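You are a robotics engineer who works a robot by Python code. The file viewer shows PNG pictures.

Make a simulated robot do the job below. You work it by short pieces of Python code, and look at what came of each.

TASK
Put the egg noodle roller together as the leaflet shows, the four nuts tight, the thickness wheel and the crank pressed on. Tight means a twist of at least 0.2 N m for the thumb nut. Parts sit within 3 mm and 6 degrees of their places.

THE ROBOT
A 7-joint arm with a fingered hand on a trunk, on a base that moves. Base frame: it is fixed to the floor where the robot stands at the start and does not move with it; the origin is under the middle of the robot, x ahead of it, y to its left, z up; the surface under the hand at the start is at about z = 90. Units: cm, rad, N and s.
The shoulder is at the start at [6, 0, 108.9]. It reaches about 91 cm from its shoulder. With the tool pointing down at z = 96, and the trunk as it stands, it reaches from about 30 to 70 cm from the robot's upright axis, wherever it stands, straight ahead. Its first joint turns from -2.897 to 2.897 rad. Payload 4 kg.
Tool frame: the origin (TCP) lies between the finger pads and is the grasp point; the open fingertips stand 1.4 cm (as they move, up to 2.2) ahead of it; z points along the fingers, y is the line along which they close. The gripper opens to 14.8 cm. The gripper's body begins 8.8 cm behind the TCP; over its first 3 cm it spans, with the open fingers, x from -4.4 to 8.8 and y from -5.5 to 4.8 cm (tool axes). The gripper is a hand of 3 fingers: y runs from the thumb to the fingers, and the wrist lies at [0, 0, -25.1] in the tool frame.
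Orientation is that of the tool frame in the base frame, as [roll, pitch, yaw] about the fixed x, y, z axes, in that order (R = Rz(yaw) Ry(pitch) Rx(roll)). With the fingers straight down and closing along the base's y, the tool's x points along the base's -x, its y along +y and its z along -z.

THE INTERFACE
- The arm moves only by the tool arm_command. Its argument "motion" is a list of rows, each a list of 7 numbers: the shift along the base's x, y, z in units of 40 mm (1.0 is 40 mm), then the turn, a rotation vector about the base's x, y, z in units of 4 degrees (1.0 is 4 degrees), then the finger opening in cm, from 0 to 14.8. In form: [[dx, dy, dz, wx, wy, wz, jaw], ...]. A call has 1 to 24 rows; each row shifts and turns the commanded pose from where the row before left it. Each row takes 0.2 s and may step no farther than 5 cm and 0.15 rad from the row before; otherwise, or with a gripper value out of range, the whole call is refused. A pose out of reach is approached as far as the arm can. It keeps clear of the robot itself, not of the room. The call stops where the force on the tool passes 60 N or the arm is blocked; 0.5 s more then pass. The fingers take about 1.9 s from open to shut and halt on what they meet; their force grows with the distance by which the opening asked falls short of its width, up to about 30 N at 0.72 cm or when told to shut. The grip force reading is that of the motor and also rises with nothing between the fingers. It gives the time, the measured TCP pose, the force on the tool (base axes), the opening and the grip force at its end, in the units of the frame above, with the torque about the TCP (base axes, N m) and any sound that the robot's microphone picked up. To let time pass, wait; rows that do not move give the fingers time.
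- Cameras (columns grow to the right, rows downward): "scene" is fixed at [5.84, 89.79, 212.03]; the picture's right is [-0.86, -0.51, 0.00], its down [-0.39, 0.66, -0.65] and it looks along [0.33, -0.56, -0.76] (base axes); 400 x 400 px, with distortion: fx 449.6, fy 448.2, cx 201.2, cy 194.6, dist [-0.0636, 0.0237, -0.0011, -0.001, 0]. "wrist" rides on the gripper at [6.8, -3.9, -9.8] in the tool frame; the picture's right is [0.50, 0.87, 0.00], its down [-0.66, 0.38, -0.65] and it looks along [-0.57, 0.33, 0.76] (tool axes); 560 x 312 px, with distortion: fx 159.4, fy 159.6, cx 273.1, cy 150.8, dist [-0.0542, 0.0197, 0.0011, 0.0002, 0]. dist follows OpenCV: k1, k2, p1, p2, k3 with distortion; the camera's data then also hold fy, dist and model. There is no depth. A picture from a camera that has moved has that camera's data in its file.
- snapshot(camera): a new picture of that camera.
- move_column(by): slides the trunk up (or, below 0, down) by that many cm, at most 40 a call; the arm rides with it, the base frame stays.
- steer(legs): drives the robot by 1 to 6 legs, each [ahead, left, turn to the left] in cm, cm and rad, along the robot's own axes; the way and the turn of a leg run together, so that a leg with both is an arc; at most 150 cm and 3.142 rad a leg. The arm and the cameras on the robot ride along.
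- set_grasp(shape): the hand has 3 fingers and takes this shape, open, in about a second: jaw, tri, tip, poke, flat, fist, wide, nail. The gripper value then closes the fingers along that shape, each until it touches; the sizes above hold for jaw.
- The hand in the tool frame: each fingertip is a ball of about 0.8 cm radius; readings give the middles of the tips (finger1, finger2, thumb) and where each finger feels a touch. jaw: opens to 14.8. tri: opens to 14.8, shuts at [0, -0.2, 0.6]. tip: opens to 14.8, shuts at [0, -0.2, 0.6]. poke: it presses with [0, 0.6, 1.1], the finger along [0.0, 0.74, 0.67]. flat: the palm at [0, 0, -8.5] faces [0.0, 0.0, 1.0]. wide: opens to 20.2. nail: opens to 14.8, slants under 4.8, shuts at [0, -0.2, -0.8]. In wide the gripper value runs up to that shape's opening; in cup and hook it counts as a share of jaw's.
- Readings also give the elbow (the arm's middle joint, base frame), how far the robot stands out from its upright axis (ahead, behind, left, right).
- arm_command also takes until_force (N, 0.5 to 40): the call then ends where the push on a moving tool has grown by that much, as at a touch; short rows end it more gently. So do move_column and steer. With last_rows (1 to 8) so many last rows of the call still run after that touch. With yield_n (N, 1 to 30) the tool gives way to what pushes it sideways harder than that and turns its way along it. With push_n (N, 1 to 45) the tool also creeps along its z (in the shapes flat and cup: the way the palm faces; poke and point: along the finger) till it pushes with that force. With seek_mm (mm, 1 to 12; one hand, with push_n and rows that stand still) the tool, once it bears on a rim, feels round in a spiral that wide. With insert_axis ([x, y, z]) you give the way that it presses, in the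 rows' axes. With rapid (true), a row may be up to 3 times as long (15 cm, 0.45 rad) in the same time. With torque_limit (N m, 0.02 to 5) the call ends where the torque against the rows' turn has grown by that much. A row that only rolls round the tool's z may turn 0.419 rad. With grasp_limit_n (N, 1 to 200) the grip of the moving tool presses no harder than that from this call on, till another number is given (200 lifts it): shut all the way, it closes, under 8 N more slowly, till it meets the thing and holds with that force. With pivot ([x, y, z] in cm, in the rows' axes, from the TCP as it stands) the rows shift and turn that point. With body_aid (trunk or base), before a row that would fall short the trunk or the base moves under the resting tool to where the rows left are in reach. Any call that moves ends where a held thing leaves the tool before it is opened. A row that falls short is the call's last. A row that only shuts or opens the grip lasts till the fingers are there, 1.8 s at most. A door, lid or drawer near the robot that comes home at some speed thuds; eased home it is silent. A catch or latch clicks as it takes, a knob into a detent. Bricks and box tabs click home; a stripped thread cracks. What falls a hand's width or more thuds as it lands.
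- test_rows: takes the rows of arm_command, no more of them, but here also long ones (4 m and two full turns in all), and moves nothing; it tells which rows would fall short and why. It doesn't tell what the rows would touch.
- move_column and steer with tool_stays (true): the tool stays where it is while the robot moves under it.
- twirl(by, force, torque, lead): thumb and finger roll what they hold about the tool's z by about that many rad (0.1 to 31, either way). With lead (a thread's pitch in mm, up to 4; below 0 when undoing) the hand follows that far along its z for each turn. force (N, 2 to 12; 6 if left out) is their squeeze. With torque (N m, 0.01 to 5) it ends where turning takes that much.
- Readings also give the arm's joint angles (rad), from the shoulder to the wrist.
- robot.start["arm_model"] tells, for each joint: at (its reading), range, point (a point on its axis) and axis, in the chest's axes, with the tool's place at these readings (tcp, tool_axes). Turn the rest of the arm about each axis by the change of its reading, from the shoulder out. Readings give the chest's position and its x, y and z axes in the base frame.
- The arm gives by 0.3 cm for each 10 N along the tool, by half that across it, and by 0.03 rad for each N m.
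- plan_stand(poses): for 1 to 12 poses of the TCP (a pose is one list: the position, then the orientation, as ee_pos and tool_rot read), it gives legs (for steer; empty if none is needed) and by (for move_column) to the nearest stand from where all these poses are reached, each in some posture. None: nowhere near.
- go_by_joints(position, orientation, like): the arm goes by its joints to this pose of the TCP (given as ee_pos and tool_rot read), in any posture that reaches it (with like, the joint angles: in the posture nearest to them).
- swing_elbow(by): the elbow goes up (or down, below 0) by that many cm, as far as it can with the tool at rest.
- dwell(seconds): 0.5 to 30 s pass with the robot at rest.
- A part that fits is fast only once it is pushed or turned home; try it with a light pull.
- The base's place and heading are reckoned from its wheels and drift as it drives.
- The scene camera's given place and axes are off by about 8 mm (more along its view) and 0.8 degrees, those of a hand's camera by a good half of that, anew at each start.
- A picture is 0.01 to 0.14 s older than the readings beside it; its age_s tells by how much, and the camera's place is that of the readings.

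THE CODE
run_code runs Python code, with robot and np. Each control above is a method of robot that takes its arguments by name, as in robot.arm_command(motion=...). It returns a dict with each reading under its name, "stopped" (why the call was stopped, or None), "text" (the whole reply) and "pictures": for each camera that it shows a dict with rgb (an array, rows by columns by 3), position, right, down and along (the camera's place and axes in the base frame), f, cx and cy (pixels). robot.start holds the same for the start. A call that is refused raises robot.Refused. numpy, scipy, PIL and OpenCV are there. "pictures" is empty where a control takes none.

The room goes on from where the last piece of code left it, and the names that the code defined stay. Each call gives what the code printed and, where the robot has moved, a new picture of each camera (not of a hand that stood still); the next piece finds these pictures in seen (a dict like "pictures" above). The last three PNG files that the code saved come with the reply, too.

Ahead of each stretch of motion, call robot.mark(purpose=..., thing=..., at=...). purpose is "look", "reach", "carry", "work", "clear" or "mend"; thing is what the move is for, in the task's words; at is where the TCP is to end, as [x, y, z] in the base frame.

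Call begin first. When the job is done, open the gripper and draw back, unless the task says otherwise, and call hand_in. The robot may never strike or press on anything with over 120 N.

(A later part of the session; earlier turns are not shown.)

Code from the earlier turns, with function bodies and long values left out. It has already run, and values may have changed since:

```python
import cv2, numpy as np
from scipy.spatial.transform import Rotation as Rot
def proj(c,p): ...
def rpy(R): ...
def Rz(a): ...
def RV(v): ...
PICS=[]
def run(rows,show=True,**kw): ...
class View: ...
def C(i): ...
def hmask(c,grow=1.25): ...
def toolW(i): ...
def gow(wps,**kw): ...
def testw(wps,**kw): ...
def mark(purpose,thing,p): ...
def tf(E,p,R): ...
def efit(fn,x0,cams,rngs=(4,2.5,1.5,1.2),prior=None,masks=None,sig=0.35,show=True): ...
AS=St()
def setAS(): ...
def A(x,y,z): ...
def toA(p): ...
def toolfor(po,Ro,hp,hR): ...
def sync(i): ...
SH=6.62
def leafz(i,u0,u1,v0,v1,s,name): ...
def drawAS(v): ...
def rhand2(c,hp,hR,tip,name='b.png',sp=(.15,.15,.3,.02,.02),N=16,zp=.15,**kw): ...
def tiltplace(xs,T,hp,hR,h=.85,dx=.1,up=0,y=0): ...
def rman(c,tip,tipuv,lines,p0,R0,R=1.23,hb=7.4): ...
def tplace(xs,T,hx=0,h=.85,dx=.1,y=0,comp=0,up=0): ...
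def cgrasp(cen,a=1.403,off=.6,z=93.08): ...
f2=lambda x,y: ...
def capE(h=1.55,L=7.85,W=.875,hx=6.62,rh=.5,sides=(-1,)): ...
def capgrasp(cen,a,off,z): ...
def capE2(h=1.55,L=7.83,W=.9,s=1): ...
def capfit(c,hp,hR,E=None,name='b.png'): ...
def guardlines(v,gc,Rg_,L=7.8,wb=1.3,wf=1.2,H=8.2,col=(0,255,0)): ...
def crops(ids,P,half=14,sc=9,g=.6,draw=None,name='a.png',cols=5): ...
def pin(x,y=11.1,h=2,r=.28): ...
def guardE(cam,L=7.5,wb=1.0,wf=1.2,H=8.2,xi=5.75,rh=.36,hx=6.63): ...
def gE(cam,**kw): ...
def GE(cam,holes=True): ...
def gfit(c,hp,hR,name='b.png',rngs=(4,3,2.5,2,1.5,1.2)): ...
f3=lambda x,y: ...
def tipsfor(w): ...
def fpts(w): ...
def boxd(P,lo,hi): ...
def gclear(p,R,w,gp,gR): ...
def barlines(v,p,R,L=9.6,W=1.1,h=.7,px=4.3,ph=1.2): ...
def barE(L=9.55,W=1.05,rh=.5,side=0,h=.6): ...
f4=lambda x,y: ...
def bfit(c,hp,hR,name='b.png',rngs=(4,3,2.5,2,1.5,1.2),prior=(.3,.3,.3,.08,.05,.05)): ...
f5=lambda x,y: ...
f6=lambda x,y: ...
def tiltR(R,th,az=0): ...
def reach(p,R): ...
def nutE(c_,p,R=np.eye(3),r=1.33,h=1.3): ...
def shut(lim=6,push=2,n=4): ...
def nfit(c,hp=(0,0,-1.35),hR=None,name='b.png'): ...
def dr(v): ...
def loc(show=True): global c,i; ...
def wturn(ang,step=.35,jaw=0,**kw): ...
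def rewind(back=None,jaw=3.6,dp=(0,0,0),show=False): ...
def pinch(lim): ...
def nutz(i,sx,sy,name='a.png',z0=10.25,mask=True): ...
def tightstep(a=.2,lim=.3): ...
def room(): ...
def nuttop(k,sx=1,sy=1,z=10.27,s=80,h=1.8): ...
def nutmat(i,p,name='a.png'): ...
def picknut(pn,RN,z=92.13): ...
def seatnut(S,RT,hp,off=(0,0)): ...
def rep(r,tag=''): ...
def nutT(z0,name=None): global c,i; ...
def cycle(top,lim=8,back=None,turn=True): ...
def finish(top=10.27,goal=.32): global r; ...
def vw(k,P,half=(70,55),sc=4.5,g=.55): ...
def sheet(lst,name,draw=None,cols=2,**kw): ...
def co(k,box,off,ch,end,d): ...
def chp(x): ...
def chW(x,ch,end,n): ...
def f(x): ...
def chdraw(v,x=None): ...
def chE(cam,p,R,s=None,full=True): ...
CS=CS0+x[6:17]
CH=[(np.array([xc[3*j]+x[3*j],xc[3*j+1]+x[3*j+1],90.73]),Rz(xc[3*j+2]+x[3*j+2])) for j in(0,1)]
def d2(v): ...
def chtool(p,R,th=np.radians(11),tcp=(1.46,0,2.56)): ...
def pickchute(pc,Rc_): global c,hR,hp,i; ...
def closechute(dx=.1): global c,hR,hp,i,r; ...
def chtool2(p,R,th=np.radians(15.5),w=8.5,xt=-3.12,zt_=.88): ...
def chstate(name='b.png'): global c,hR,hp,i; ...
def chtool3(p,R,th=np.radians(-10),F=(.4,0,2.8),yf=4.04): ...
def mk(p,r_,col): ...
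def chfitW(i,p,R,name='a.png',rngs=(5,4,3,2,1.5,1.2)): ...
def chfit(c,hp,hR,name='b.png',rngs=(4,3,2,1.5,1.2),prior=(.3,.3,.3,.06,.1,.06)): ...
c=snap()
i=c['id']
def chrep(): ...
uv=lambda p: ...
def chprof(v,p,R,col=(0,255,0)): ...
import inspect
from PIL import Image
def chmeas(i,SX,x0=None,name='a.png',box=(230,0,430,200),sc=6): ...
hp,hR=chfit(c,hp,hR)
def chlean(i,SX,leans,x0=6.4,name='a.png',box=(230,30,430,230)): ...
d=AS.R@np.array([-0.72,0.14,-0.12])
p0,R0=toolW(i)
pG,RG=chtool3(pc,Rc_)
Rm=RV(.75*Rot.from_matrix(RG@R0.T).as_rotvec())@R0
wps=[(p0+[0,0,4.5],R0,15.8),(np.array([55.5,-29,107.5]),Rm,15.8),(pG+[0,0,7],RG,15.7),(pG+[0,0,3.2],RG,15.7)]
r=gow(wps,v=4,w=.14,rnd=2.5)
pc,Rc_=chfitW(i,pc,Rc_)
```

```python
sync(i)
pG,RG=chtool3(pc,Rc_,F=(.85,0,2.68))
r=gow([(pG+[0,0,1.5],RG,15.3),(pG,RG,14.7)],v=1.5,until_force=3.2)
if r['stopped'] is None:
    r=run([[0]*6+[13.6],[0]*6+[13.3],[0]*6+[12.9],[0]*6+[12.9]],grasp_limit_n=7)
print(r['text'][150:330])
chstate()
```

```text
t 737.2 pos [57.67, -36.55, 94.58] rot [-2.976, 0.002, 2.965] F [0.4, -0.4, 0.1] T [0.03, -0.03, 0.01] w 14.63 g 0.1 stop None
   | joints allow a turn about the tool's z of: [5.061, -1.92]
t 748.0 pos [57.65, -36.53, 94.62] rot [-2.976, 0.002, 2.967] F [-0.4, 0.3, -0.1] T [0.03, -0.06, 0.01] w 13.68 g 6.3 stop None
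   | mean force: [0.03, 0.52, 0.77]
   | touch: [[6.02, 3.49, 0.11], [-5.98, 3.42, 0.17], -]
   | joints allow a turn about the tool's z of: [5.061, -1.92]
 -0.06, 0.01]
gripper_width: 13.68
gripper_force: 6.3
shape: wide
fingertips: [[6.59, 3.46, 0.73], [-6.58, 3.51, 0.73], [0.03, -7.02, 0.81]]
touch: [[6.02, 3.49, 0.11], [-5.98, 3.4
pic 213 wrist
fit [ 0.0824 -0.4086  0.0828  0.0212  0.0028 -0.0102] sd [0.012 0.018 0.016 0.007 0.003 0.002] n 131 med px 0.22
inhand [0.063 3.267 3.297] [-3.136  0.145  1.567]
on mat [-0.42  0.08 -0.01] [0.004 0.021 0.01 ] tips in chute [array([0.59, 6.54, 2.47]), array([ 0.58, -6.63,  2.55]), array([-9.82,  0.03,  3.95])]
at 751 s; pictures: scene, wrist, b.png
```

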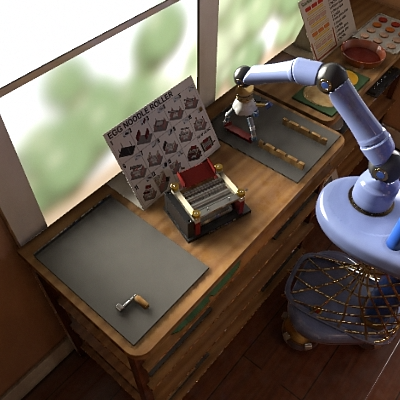

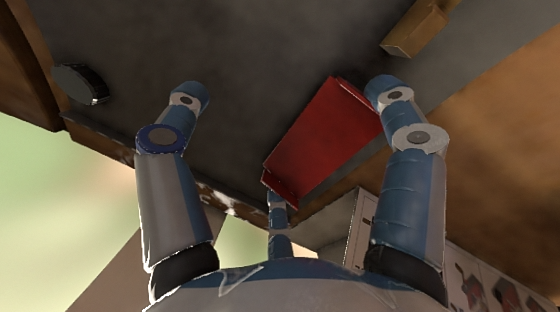

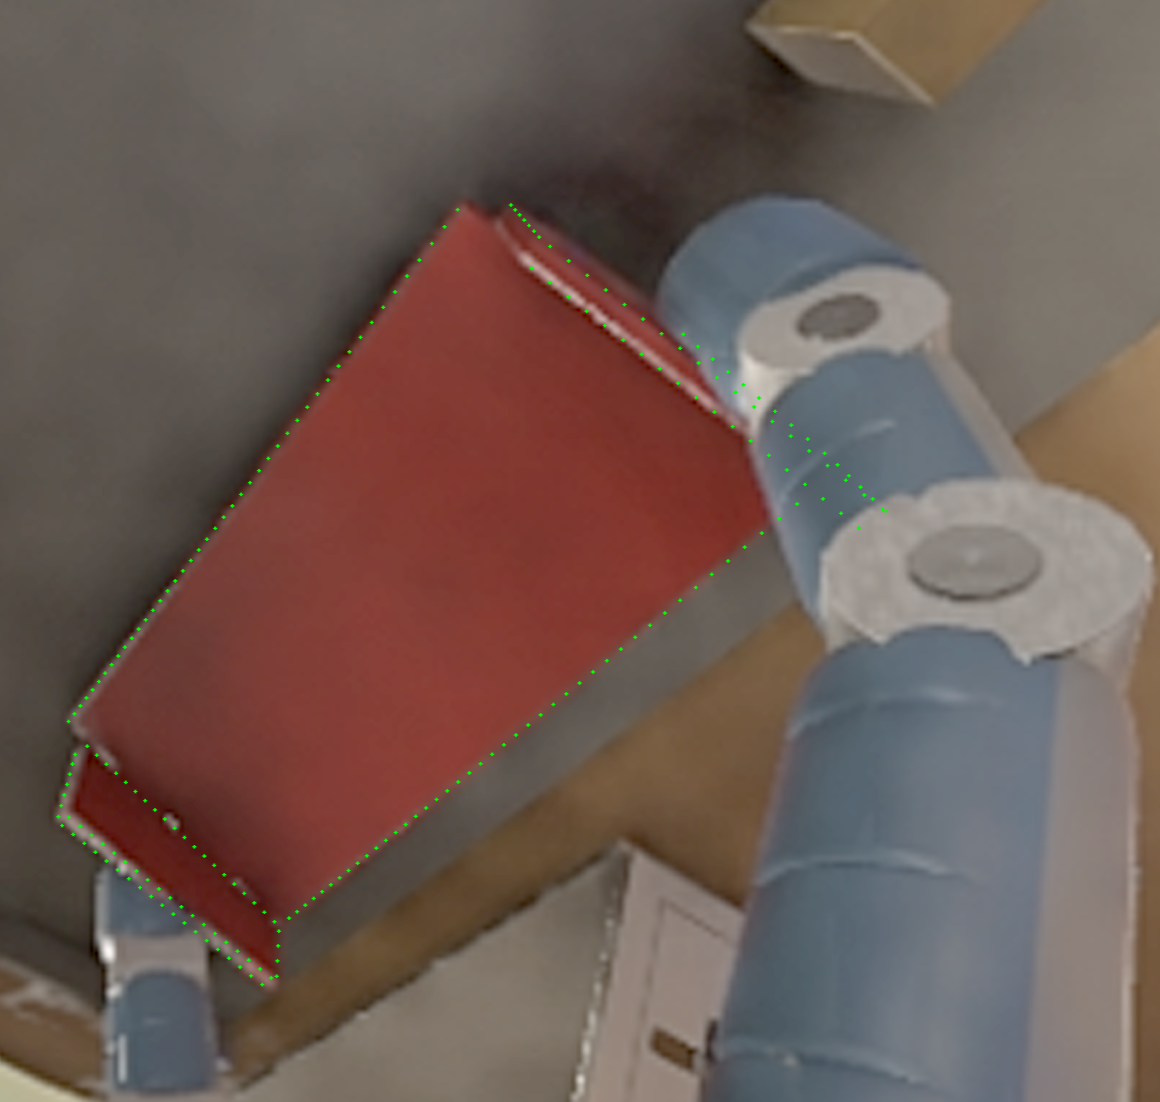

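```python
SXc=-1; Rch=AS.R@Rz(np.pi)
sync(i); p0,R0=toolW(i)
pt,Rt=toolfor(A(-AS.hx,0,10.7),Rch,hp,hR); print(pt,rpy(Rt))
Rm=RV(.6*Rot.from_matrix(Rt@R0.T).as_rotvec())@R0
wps=[(p0+[0,0,4.0],R0),(np.array([52,-16,108.5]),Rm),(pt+[0,0,2.5],Rt),(pt,Rt)]
print(testw(wps))
mark('carry','chute',pt-[0,0,1.7])
r=gow(wps,v=3.2,w=.11,rnd=2.5)
print(r['text'][150:330])
loc(); hp,hR=chfit(c,hp,hR); chrep()
v=View(C(i),(200,0,460,230),4.6,g=.6); dr(v); v.save('a.png')
```

```text
[ 47.05196523   7.51597913 106.10075587] [-2.99632105  0.00635762 -2.06862355]
every row is in reach
fingertips at the last pose, as now bent (base frame): [[41.4, 3.8, 105.0], [47.8, 15.3, 105.1], [53.7, 4.5, 106.5]]
None
t 757.1 pos [47.42, 8.04, 106.12] rot [-2.991, 0.005, -2.084] F [0.5, 0.5, -0.9] T [0.02, -0.04, 0.03] w 13.67 g 7.2 stop None
   | touch: [[6.03, 3.52, 0.04], [-6.1, 3.52, 0.16], -]
   | joints allow a turn about the tool's z of: [5.411, -1.396]
67
gripper_force: 7.2
shape: wide
fingertips: [[6.59, 3.46, 0.73], [-6.58, 3.51, 0.73], [0.03, -7.02, 0.81]]
touch: [[6.03, 3.52, 0.04], [-6.1, 3.52, 0.16], -]
joint angles: [-0.48
pic 214 wrist
leaf 214 5 [-0.09  0.1 ]
dp [ 0.001  0.027  0.007 -0.     0.    -0.   ] stand [-0.507 -0.364  0.005] tool [-3.98 -0.02 14.53]
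fit [ 0.0288 -0.0163  0.0435 -0.0098  0.005  -0.0083] sd [0.01  0.016 0.015 0.006 0.002 0.001] n 137 med px 0.11
inhand [0.092 3.251 3.341] [-3.131  0.155  1.559]
holes [array([-6.7 , -3.95, 10.76]), array([-6.69,  3.85, 10.71])] rpy [ 0.006 -0.004 -0.001]
at 760 s; pictures: scene, wrist, b.png, a.png
```

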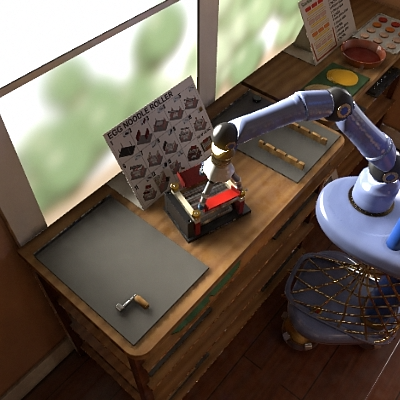

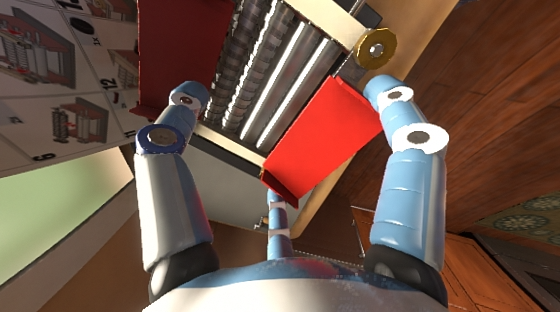

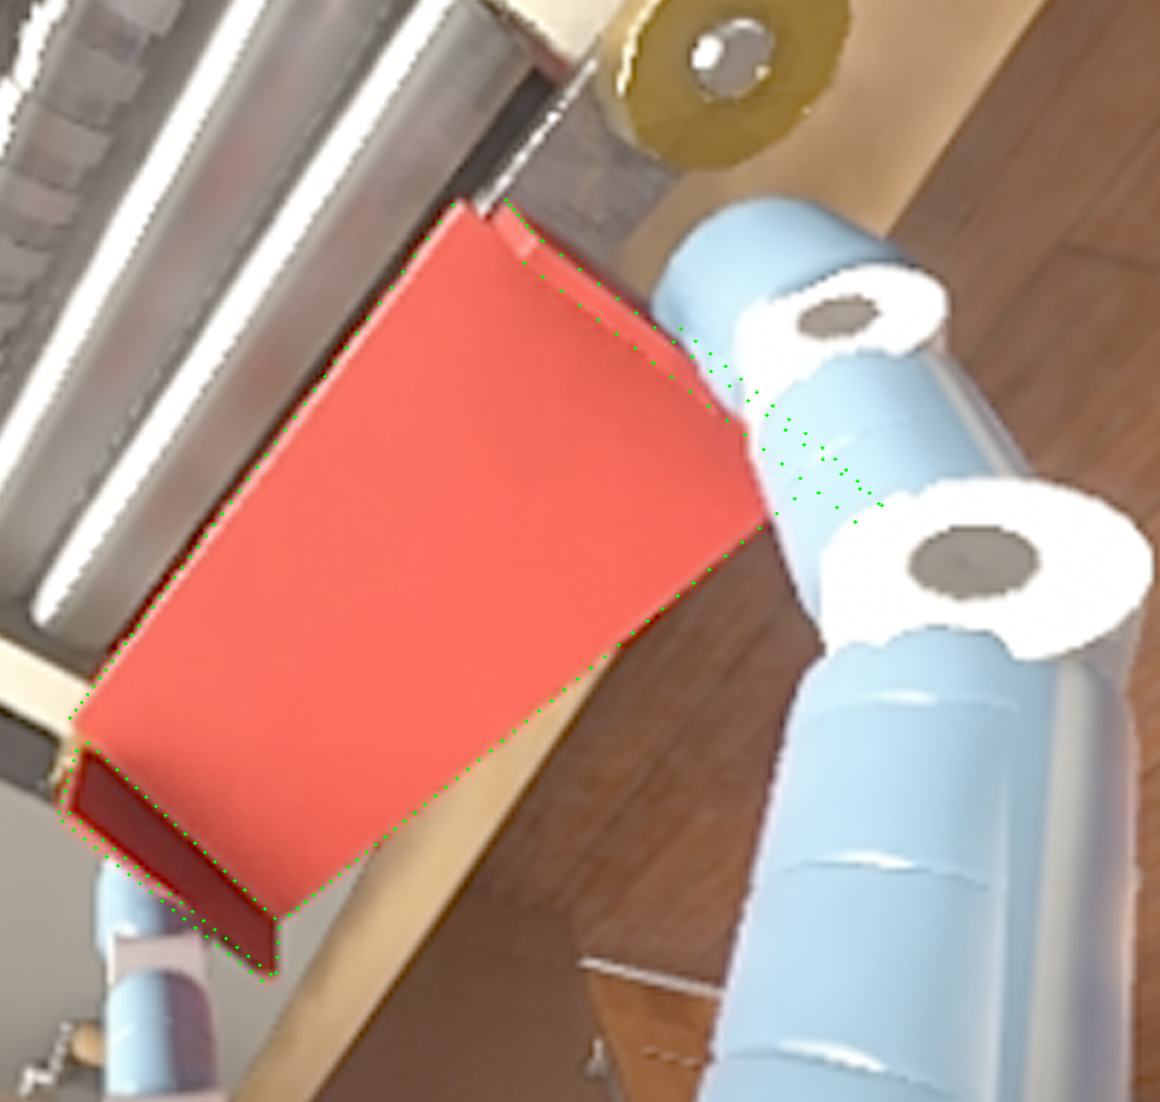

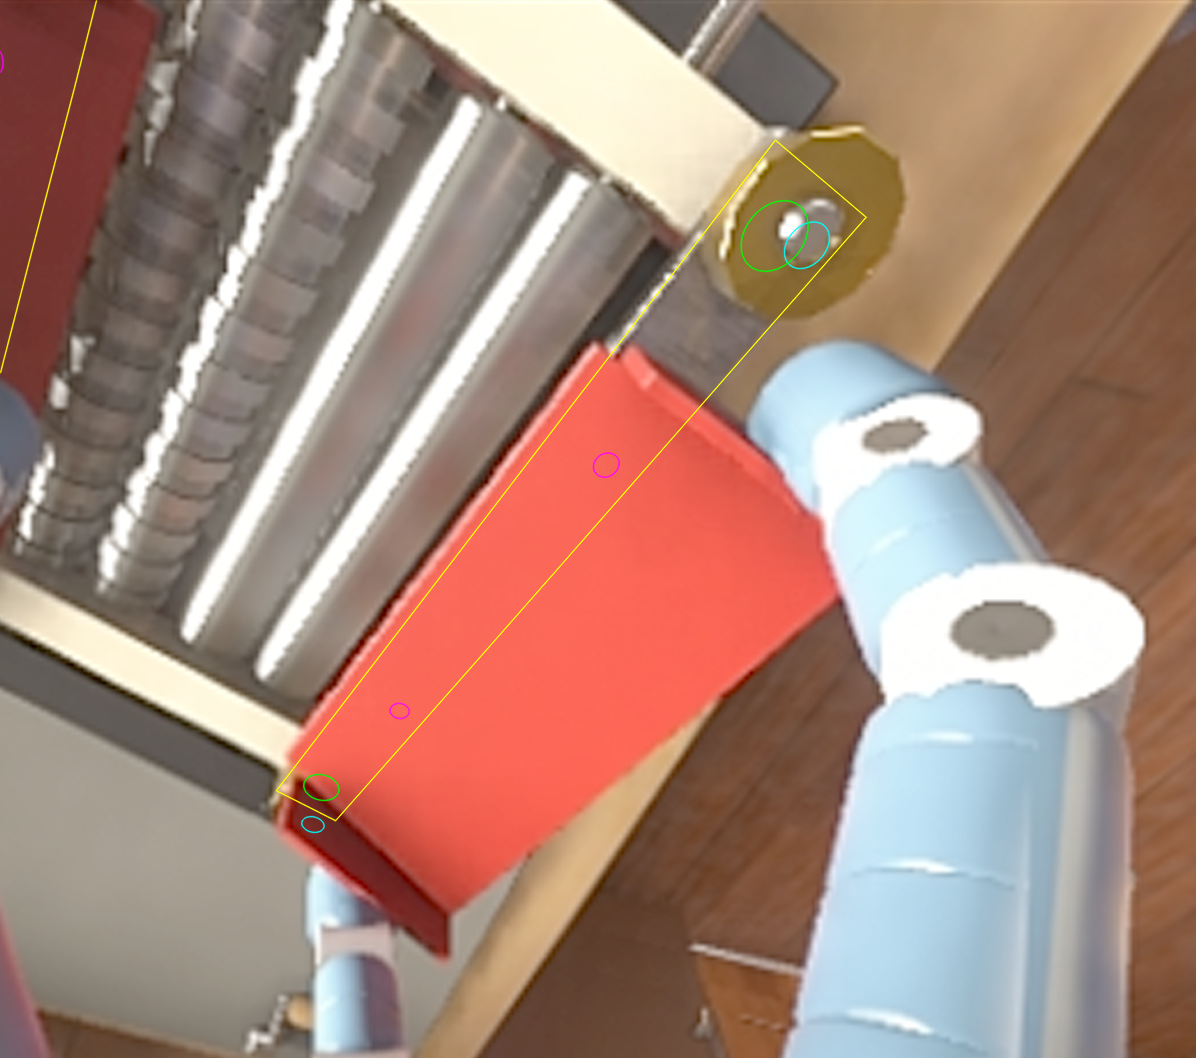

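```python
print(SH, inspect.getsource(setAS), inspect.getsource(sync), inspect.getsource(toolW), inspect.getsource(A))
def nutoff(j,which,name=None):
    ci=C(j); ims=[]
    for (sx,sy) in which:
        pn=A(sx*AS.hx,sy*AS.hy,10.27); En=nutE(ci,pn,r=1.38,h=1.27); En=np.c_[En[:,:3]-pn,En[:,3:]]
        f2=lambda y,k:tf(En,pn+AS.R@np.r_[y,0],np.eye(3))
        y=efit(f2,np.array([0,-.15]),[ci],masks=[hmask(PICS[j],1.25)],rngs=(4,3,2,1.5,1.2),prior=(.4,.4),show=False)
        print(j,(sx,sy),y.round(2),'cam',toA(ci['position']).round(1))
        u=proj(ci,pn).astype(int); ims.append(View(ci,(u[0]-30,u[1]-30,u[0]+30,u[1]+30),5,g=.6).dots(f2(y,0)).im)
    return ims
ims=nutoff(214,[(-1,-1)])+nutoff(203,[(1,1),(1,-1),(-1,-1)])+nutoff(210,[(1,1)])
Image.fromarray(np.hstack(ims)).save('a.png')
```

```text
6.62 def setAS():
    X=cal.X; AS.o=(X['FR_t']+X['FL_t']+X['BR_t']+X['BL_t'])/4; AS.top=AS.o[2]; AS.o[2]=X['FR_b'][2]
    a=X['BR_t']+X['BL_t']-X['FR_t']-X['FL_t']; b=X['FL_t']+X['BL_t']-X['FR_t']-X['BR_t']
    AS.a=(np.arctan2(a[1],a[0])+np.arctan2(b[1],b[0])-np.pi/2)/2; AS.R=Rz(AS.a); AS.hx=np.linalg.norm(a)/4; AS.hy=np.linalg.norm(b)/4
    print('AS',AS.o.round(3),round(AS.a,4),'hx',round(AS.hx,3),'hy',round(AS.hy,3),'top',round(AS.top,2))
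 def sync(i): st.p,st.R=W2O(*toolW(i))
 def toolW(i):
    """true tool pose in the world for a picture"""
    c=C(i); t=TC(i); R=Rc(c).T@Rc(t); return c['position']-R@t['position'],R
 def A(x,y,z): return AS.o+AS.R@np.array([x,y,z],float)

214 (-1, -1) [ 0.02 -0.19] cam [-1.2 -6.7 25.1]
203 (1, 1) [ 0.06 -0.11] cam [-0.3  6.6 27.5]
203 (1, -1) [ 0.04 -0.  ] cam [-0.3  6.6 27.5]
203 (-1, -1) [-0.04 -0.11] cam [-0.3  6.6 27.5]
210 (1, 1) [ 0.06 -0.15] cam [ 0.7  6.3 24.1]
at 760 s; pictures: a.png
```

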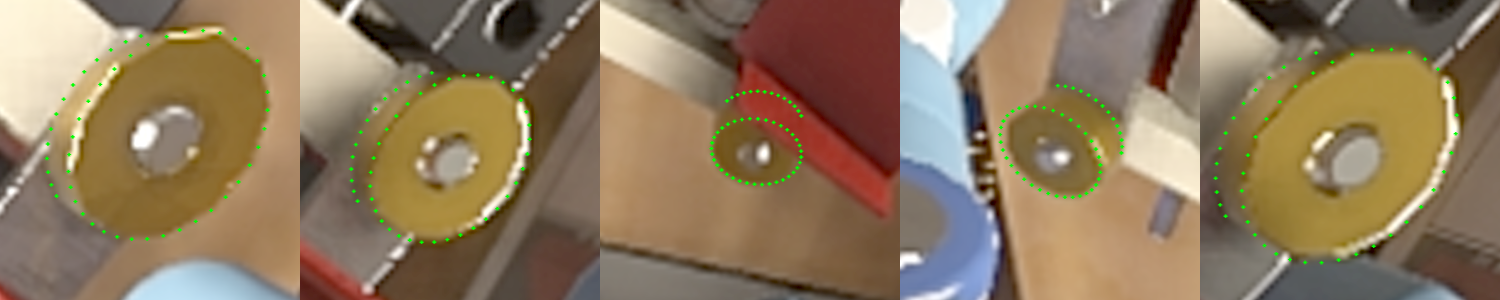

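```python
sync(i)
pt,Rt=toolfor(A(-6.60,-0.15,9.06),Rch,hp,hR)
r=gow([(pt+[0,0,1.25],Rt),(pt,Rt)],v=.45,ease=False,until_force=3.2,hold=1)
print(r['text'][150:330])
loc(); hp,hR=chfit(c,hp,hR); chrep(); _=nutoff(i,[(-1,-1)])
```

```text
t 762.8 pos [47.48, 7.74, 104.66] rot [-2.985, 0.01, -2.076] F [0.6, 0.5, 0.5] T [-0.05, 0.05, -0.01] w 13.36 g 7.0 stop None
   | touch: [[6.05, 3.5, 0.27], [-6.0, 3.32, 0.4], -]
   | joints allow a turn about the tool's z of: [5.411, -1.396]
6
gripper_force: 7.0
shape: wide
fingertips: [[6.5, 3.32, 0.67], [-6.35, 3.2, 0.74], [-0.04, -6.68, 0.83]]
touch: [[6.05, 3.5, 0.27], [-6.0, 3.32, 0.4], -]
joint angles: [-0.475, 0
pic 215 wrist
leaf 215 5 [-0.08  0.14]
dp [-0.015  0.044 -0.02  -0.    -0.    -0.001] stand [-0.505 -0.362  0.005] tool [-3.89 -0.12 12.86]
fit [ 0.0612 -0.2421 -0.0188  0.0273  0.0079  0.0064] sd [0.01  0.015 0.015 0.006 0.002 0.001] n 135 med px 0.08
inhand [0.153 3.009 3.322] [-3.123  0.128  1.567]
holes [array([-6.35, -4.11,  9.13]), array([-6.32,  3.69,  9.07])] rpy [ 0.008  0.031 -0.004]
215 (-1, -1) [ 0.04 -0.08] cam [-1.1 -6.9 23.4]
at 763 s; pictures: scene, wrist, b.png
```

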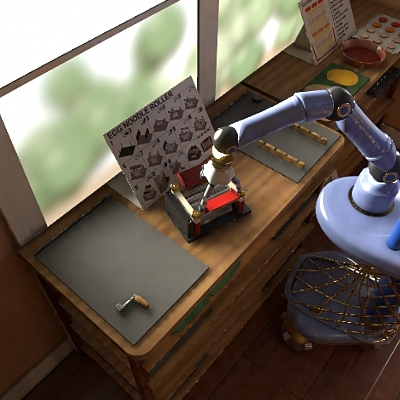

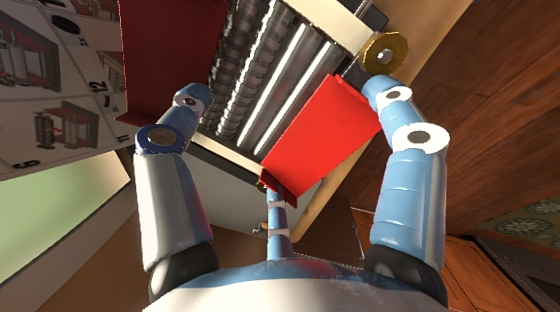

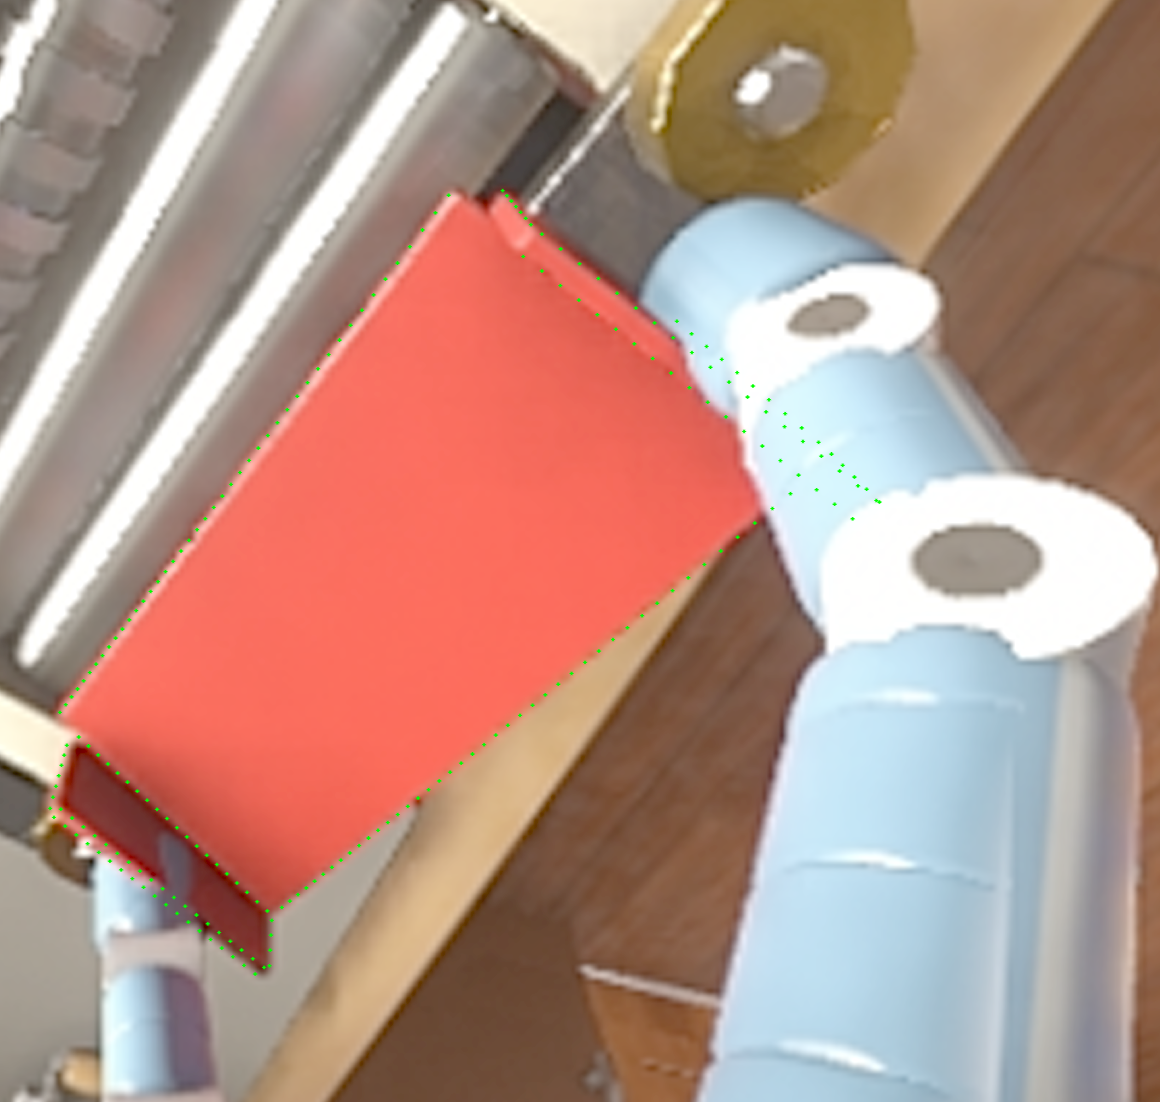

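```python
sync(i); p0,R0=toolW(i)
r=gow([(p0+AS.R@np.array([-.22,.1,.05]),R0)],v=.15,ease=False,hold=1)
print(r['text'][150:330])
loc(); hp,hR=chfit(c,hp,hR); chrep(); _=nutoff(i,[(-1,-1)])
```

```text
t 763.4 pos [47.44, 7.96, 104.57] rot [-2.987, 0.008, -2.076] F [0.0, -0.5, 0.8] T [-0.1, 0.05, 0.03] w 13.28 g 6.7 stop None
   | touch: [[6.0, 3.29, 0.36], [-5.93, 3.2, 0.41], -]
   | joints allow a turn about the tool's z of: [5.411, -1.396]
8
gripper_force: 6.7
shape: wide
fingertips: [[6.55, 3.33, 0.64], [-6.35, 3.2, 0.74], [-0.04, -6.68, 0.83]]
touch: [[6.0, 3.29, 0.36], [-5.93, 3.2, 0.41], -]
joint angles: [-0.48, 
pic 216 wrist
leaf 216 5 [-0.15  0.07]
dp [-0.002  0.002 -0.005  0.     0.    -0.   ] stand [-0.505 -0.363  0.005] tool [-4.12 -0.03 12.92]
fit [ 0.0482 -0.1568 -0.008   0.0317  0.0002 -0.0064] sd [0.01  0.015 0.015 0.006 0.002 0.001] n 138 med px 0.12
inhand [0.202 2.852 3.314] [-3.122  0.096  1.56 ]
holes [array([-6.41, -4.08,  9.26]), array([-6.42,  3.72,  9.16])] rpy [0.013 0.06  0.002]
216 (-1, -1) [-0.03 -0.15] cam [-1.3 -6.7 23.5]
at 763 s; pictures: scene, wrist, b.png
```

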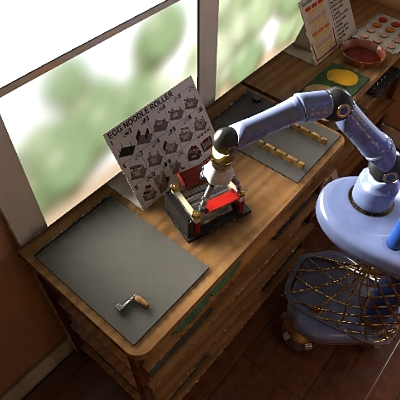

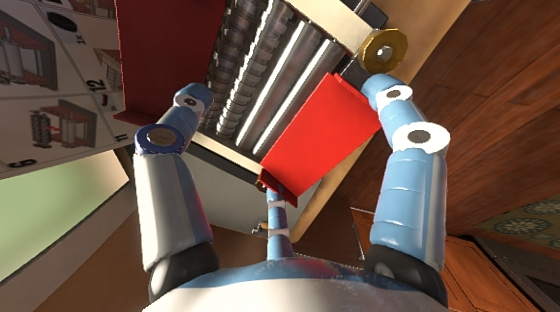

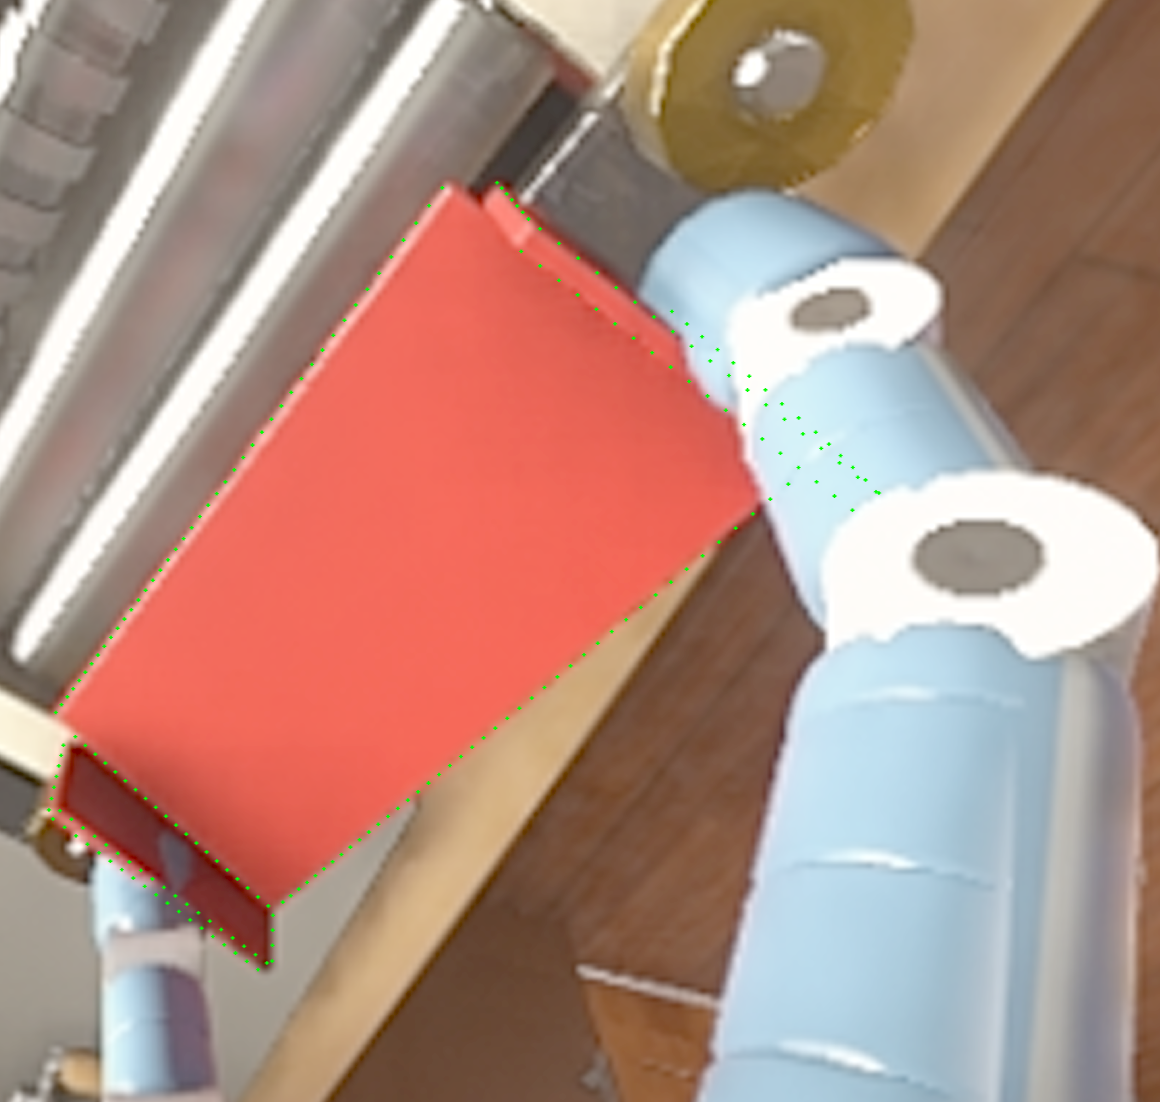

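```python
for k,(p_,R_) in enumerate(CH):
    L=[]
    for j in range(len(PICS)-3):
        if PICS[j]['rgb'].shape[1]!=560: continue
        if k==1 and j>188: continue
        try: cj=C(j)
        except Exception: continue
        d=p_+[0,0,1]-cj['position']
        if d@cj['along']<=0: continue
        u=proj(cj,p_+[0,0,1])
        if 10<u[0]<550 and 10<u[1]<302 and np.linalg.norm(d)<42: L.append((j,(R_.T@(cj['position']-p_)).round().astype(int).tolist(),u.round().astype(int).tolist()))
    print(k,L)
leafz(6,1.5,10.5,21,30,130,'a.png');leafz(6,26.5,35.5,21,30,130,'b.png')
```

```text
0 [(2, [15, 18, 34], [170, 16]), (21, [28, 24, 16], [24, 157]), (36, [0, 21, 27], [387, 94]), (38, [-2, 20, 13], [470, 132]), (39, [-2, 20, 13], [473, 131]), (40, [-2, 20, 17], [441, 113]), (41, [-2, 20, 12], [482, 139]), (42, [-2, 20, 16], [446, 117]), (46, [-2, 30, 17], [478, 149]), (47, [-2, 30, 17], [479, 151]), (55, [-2, 25, 18], [449, 130]), (56, [-2, 25, 12], [501, 160]), (57, [-2, 25, 17], [453, 131]), (62, [-2, 15, 18], [405, 90]), (64, [-2, 15, 12], [448, 116]), (65, [-2, 15, 18], [407, 91]), (164, [-27, 8, 18], [446, 150]), (165, [-28, 7, 14], [431, 188]), (172, [35, 8, 22], [353, 196]), (173, [30, 3, 22], [520, 80]), (174, [2, -5, 19], [213, 11]), (212, [-6, 7, 18], [313, 128]), (213, [-6, 7, 14], [312, 143])]
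1 [(36, [-20, -14, 27], [334, 148]), (38, [-18, -14, 13], [362, 200]), (39, [-18, -14, 13], [364, 199]), (40, [-18, -14, 17], [354, 179]), (41, [-18, -14, 12], [365, 207]), (42, [-18, -14, 16], [355, 183]), (46, [-23, -23, 17], [391, 198]), (47, [-22, -23, 17], [390, 199]), (55, [-21, -19, 18], [369, 185]), (56, [-21, -19, 12], [385, 214]), (57, [-21, -19, 17], [369, 186]), (62, [-16, -10, 18], [326, 165]), (64, [-17, -10, 12], [337, 197]), (65, [-17, -10, 18], [327, 166]), (125, [-11, -8, 28], [346, 71]), (149, [-8, -35, 17], [383, 206]), (150, [-2, -37, 15], [262, 237]), (164, [9, -13, 18], [365, 132]), (165, [11, -13, 14], [364, 161]), (174, [-12, 10, 19], [201, 129]), (175, [-11, 10, 12], [173, 169]), (176, [-11, 11, 14], [184, 150]), (187, [-5, 6, 17], [258, 91]), (188, [-5, 7, 11], [265, 127])]
at 763 s; pictures: a.png, b.png
```

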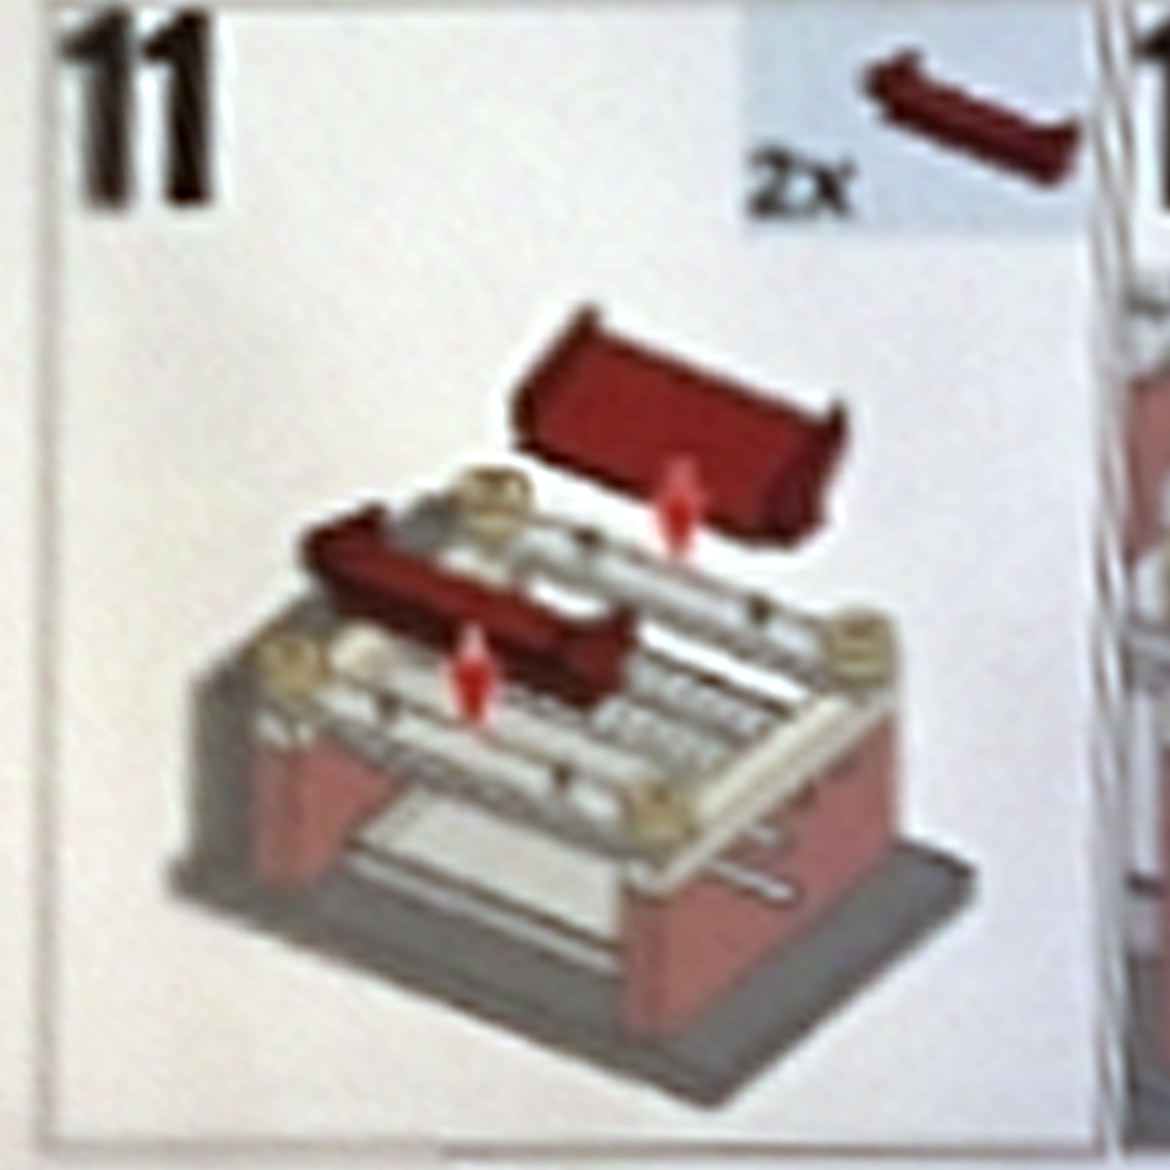

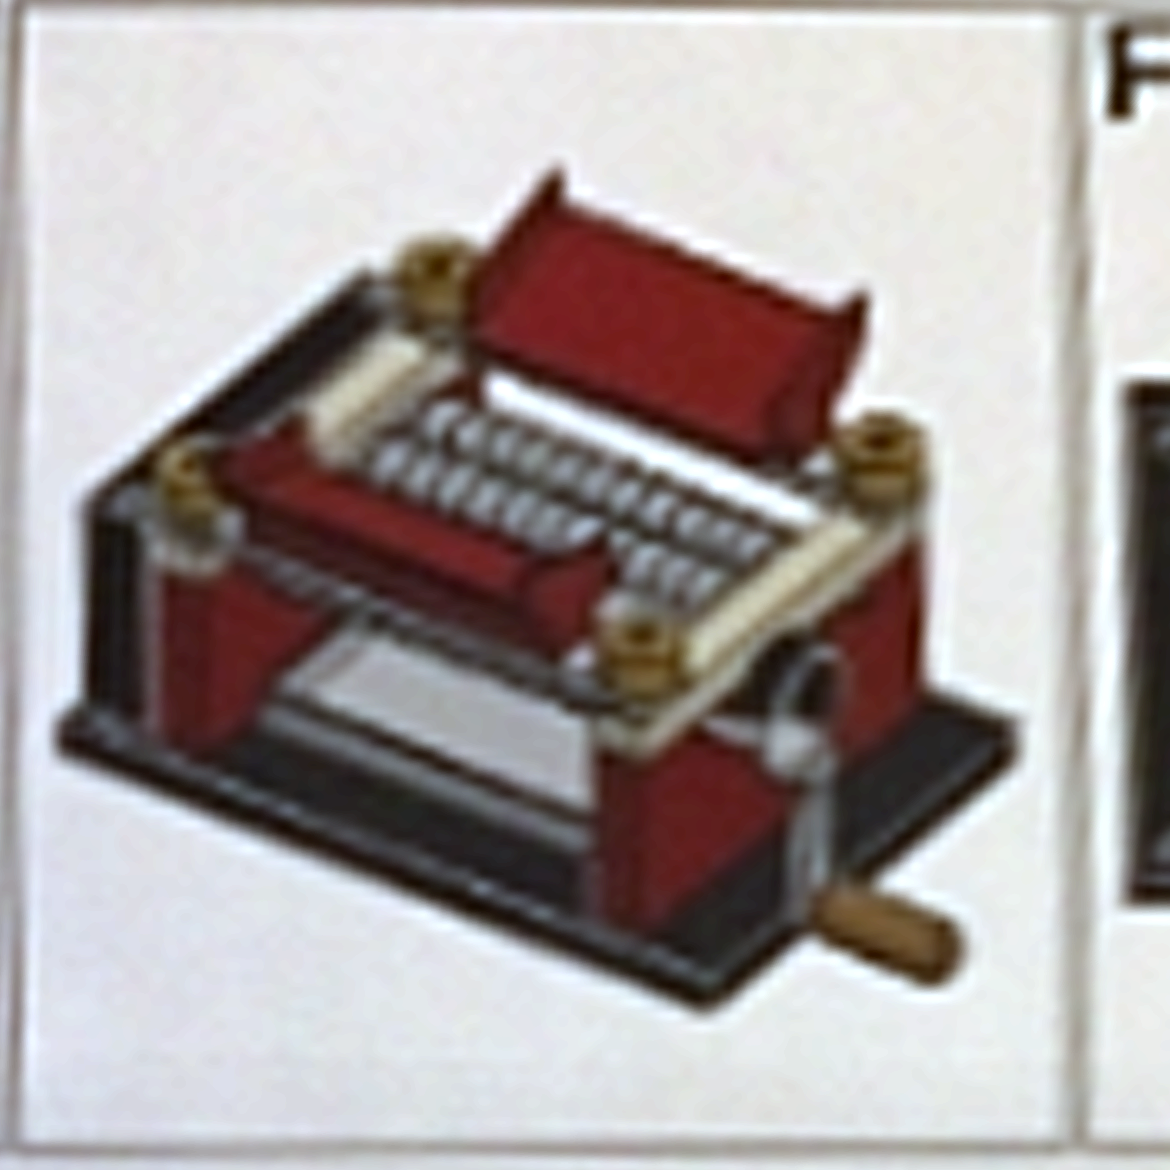

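```python
def chov(j,p_,R_,end,half=22,sc=12,ov=True):
    cj=C(j); u=proj(cj,p_+R_@np.array([0.3,end*5.97,1.8])).astype(int)
    v=View(cj,(u[0]-half,u[1]-half,u[0]+half,u[1]+half),sc,g=.45)
    if ov:
        L,Li,lx,lz,hx,hz,ax,az,bx,bz,bw=CS
        P=[(-1.1,0),(1.1,0),(1.1,1.1),(hx,hz-.2),(bx,bz),(ax,az),(ax,1.17),(lx,lz)]
        for a,b in P: v.circ(p_+R_@np.array([a,end*L,b]),.04,col=(0,255,0))
    return v.im
pA=np.array([57.877,-33.758,90.73]);RA=Rz(1.396)
ims=[chov(64,*CH[0],1,ov=o) for o in(0,1)]+[chov(41,*CH[0],1,ov=o) for o in(0,1)]
Image.fromarray(np.vstack([np.hstack(ims[:2]),np.hstack(ims[2:])])).save('a.png')
ims=[chov(175,*CH[1],1,half=33,sc=8,ov=o) for o in(0,1)]+[chov(165,*CH[1],-1,half=33,sc=8,ov=o) for o in(0,1)]
Image.fromarray(np.vstack([np.hstack(ims[:2]),np.hstack(ims[2:])])).save('b.png')
```

```text
at 763 s; pictures: a.png, b.png
```

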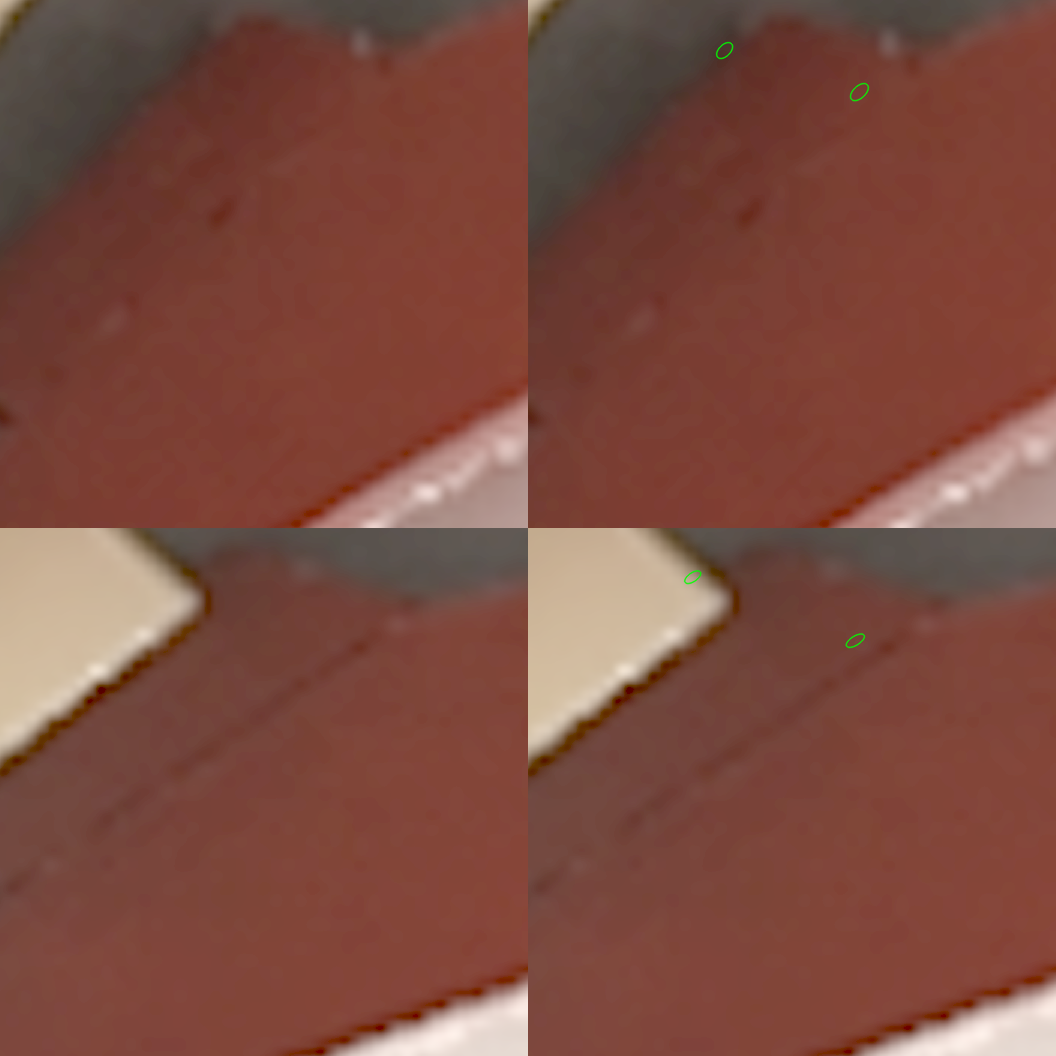

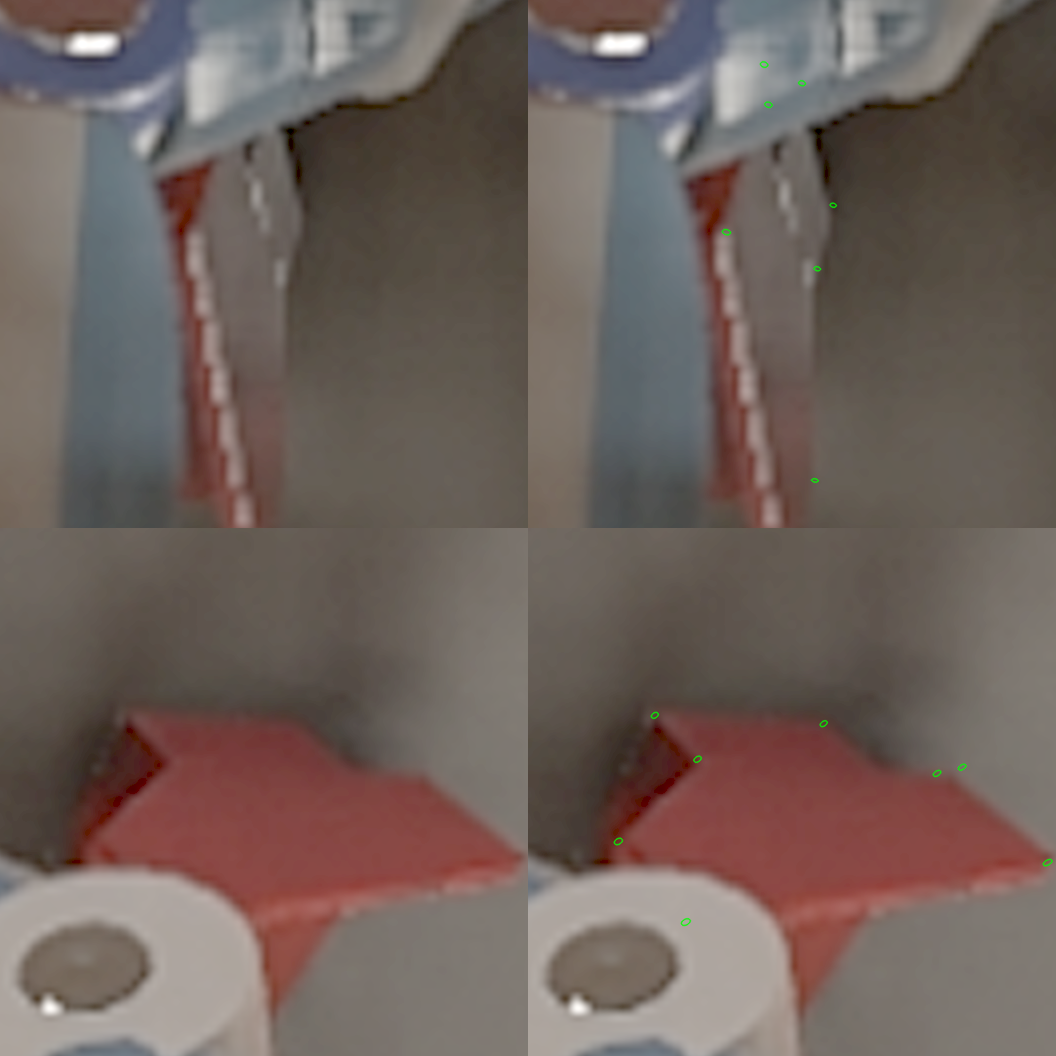

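```python
sync(i); p0,R0=toolW(i)
r=gow([(p0+[0,0,.35],R0)],v=.2,ease=False,hold=3)
print(r['text'][60:400])
loc(); hp,hR=chfit(c,hp,hR); chrep(); _=nutoff(i,[(-1,-1)])
```

```text
t 764.5 pos [47.48, 7.92, 104.93] rot [-2.985, 0.01, -2.076] F [0.7, -0.9, -2.1] T [-0.03, -0.01, 0.05] w 13.23 g 7.0 stop None
   | mean force: [0.41, -0.94, -1.18]
   | touch: [[6.1, 3.31, 0.32], [-5.88, 3.24, 0.41], -]
   | joints allow a turn about the tool's z of: [5.411, -1.396]
, 0.01, -2.076]
force: [0.7, -0.9, -2.1]
mean force: [0.41, -0.94, -1.18]
ft_torque: [-0.03, -0.01, 0.05]
gripper_width: 13.23
gripper_force: 7.0
shape: wide
fingertips: [[6.55, 3.33, 0.64], [-6.35, 3.2, 0.74], [-0.04, -6.68, 0.83]]
touch: [[6.1, 3.31, 0.32], [-5.88, 3.24, 0.41], -]
joint angles: [-0.48, 0.635, 0.407, 1.223, -0.403, 1.293
pic 217 wrist
leaf 217 5 [-0.2   0.17]
dp [-0.037  0.004 -0.045  0.    -0.001 -0.   ] stand [-0.499 -0.367  0.005] tool [-4.13  0.   13.25]
fit [ 0.0035 -0.0254  0.0177  0.0074 -0.0002 -0.0003] sd [0.01  0.016 0.016 0.006 0.002 0.001] n 139 med px 0.11
inhand [0.205 2.827 3.331] [-3.122  0.089  1.56 ]
holes [array([-6.4 , -4.04,  9.56]), array([-6.41,  3.76,  9.48])] rpy [0.01  0.069 0.002]
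217 (-1, -1) [-0.03 -0.14] cam [-1.4 -6.7 23.8]
at 765 s; pictures: scene, wrist, b.png
```

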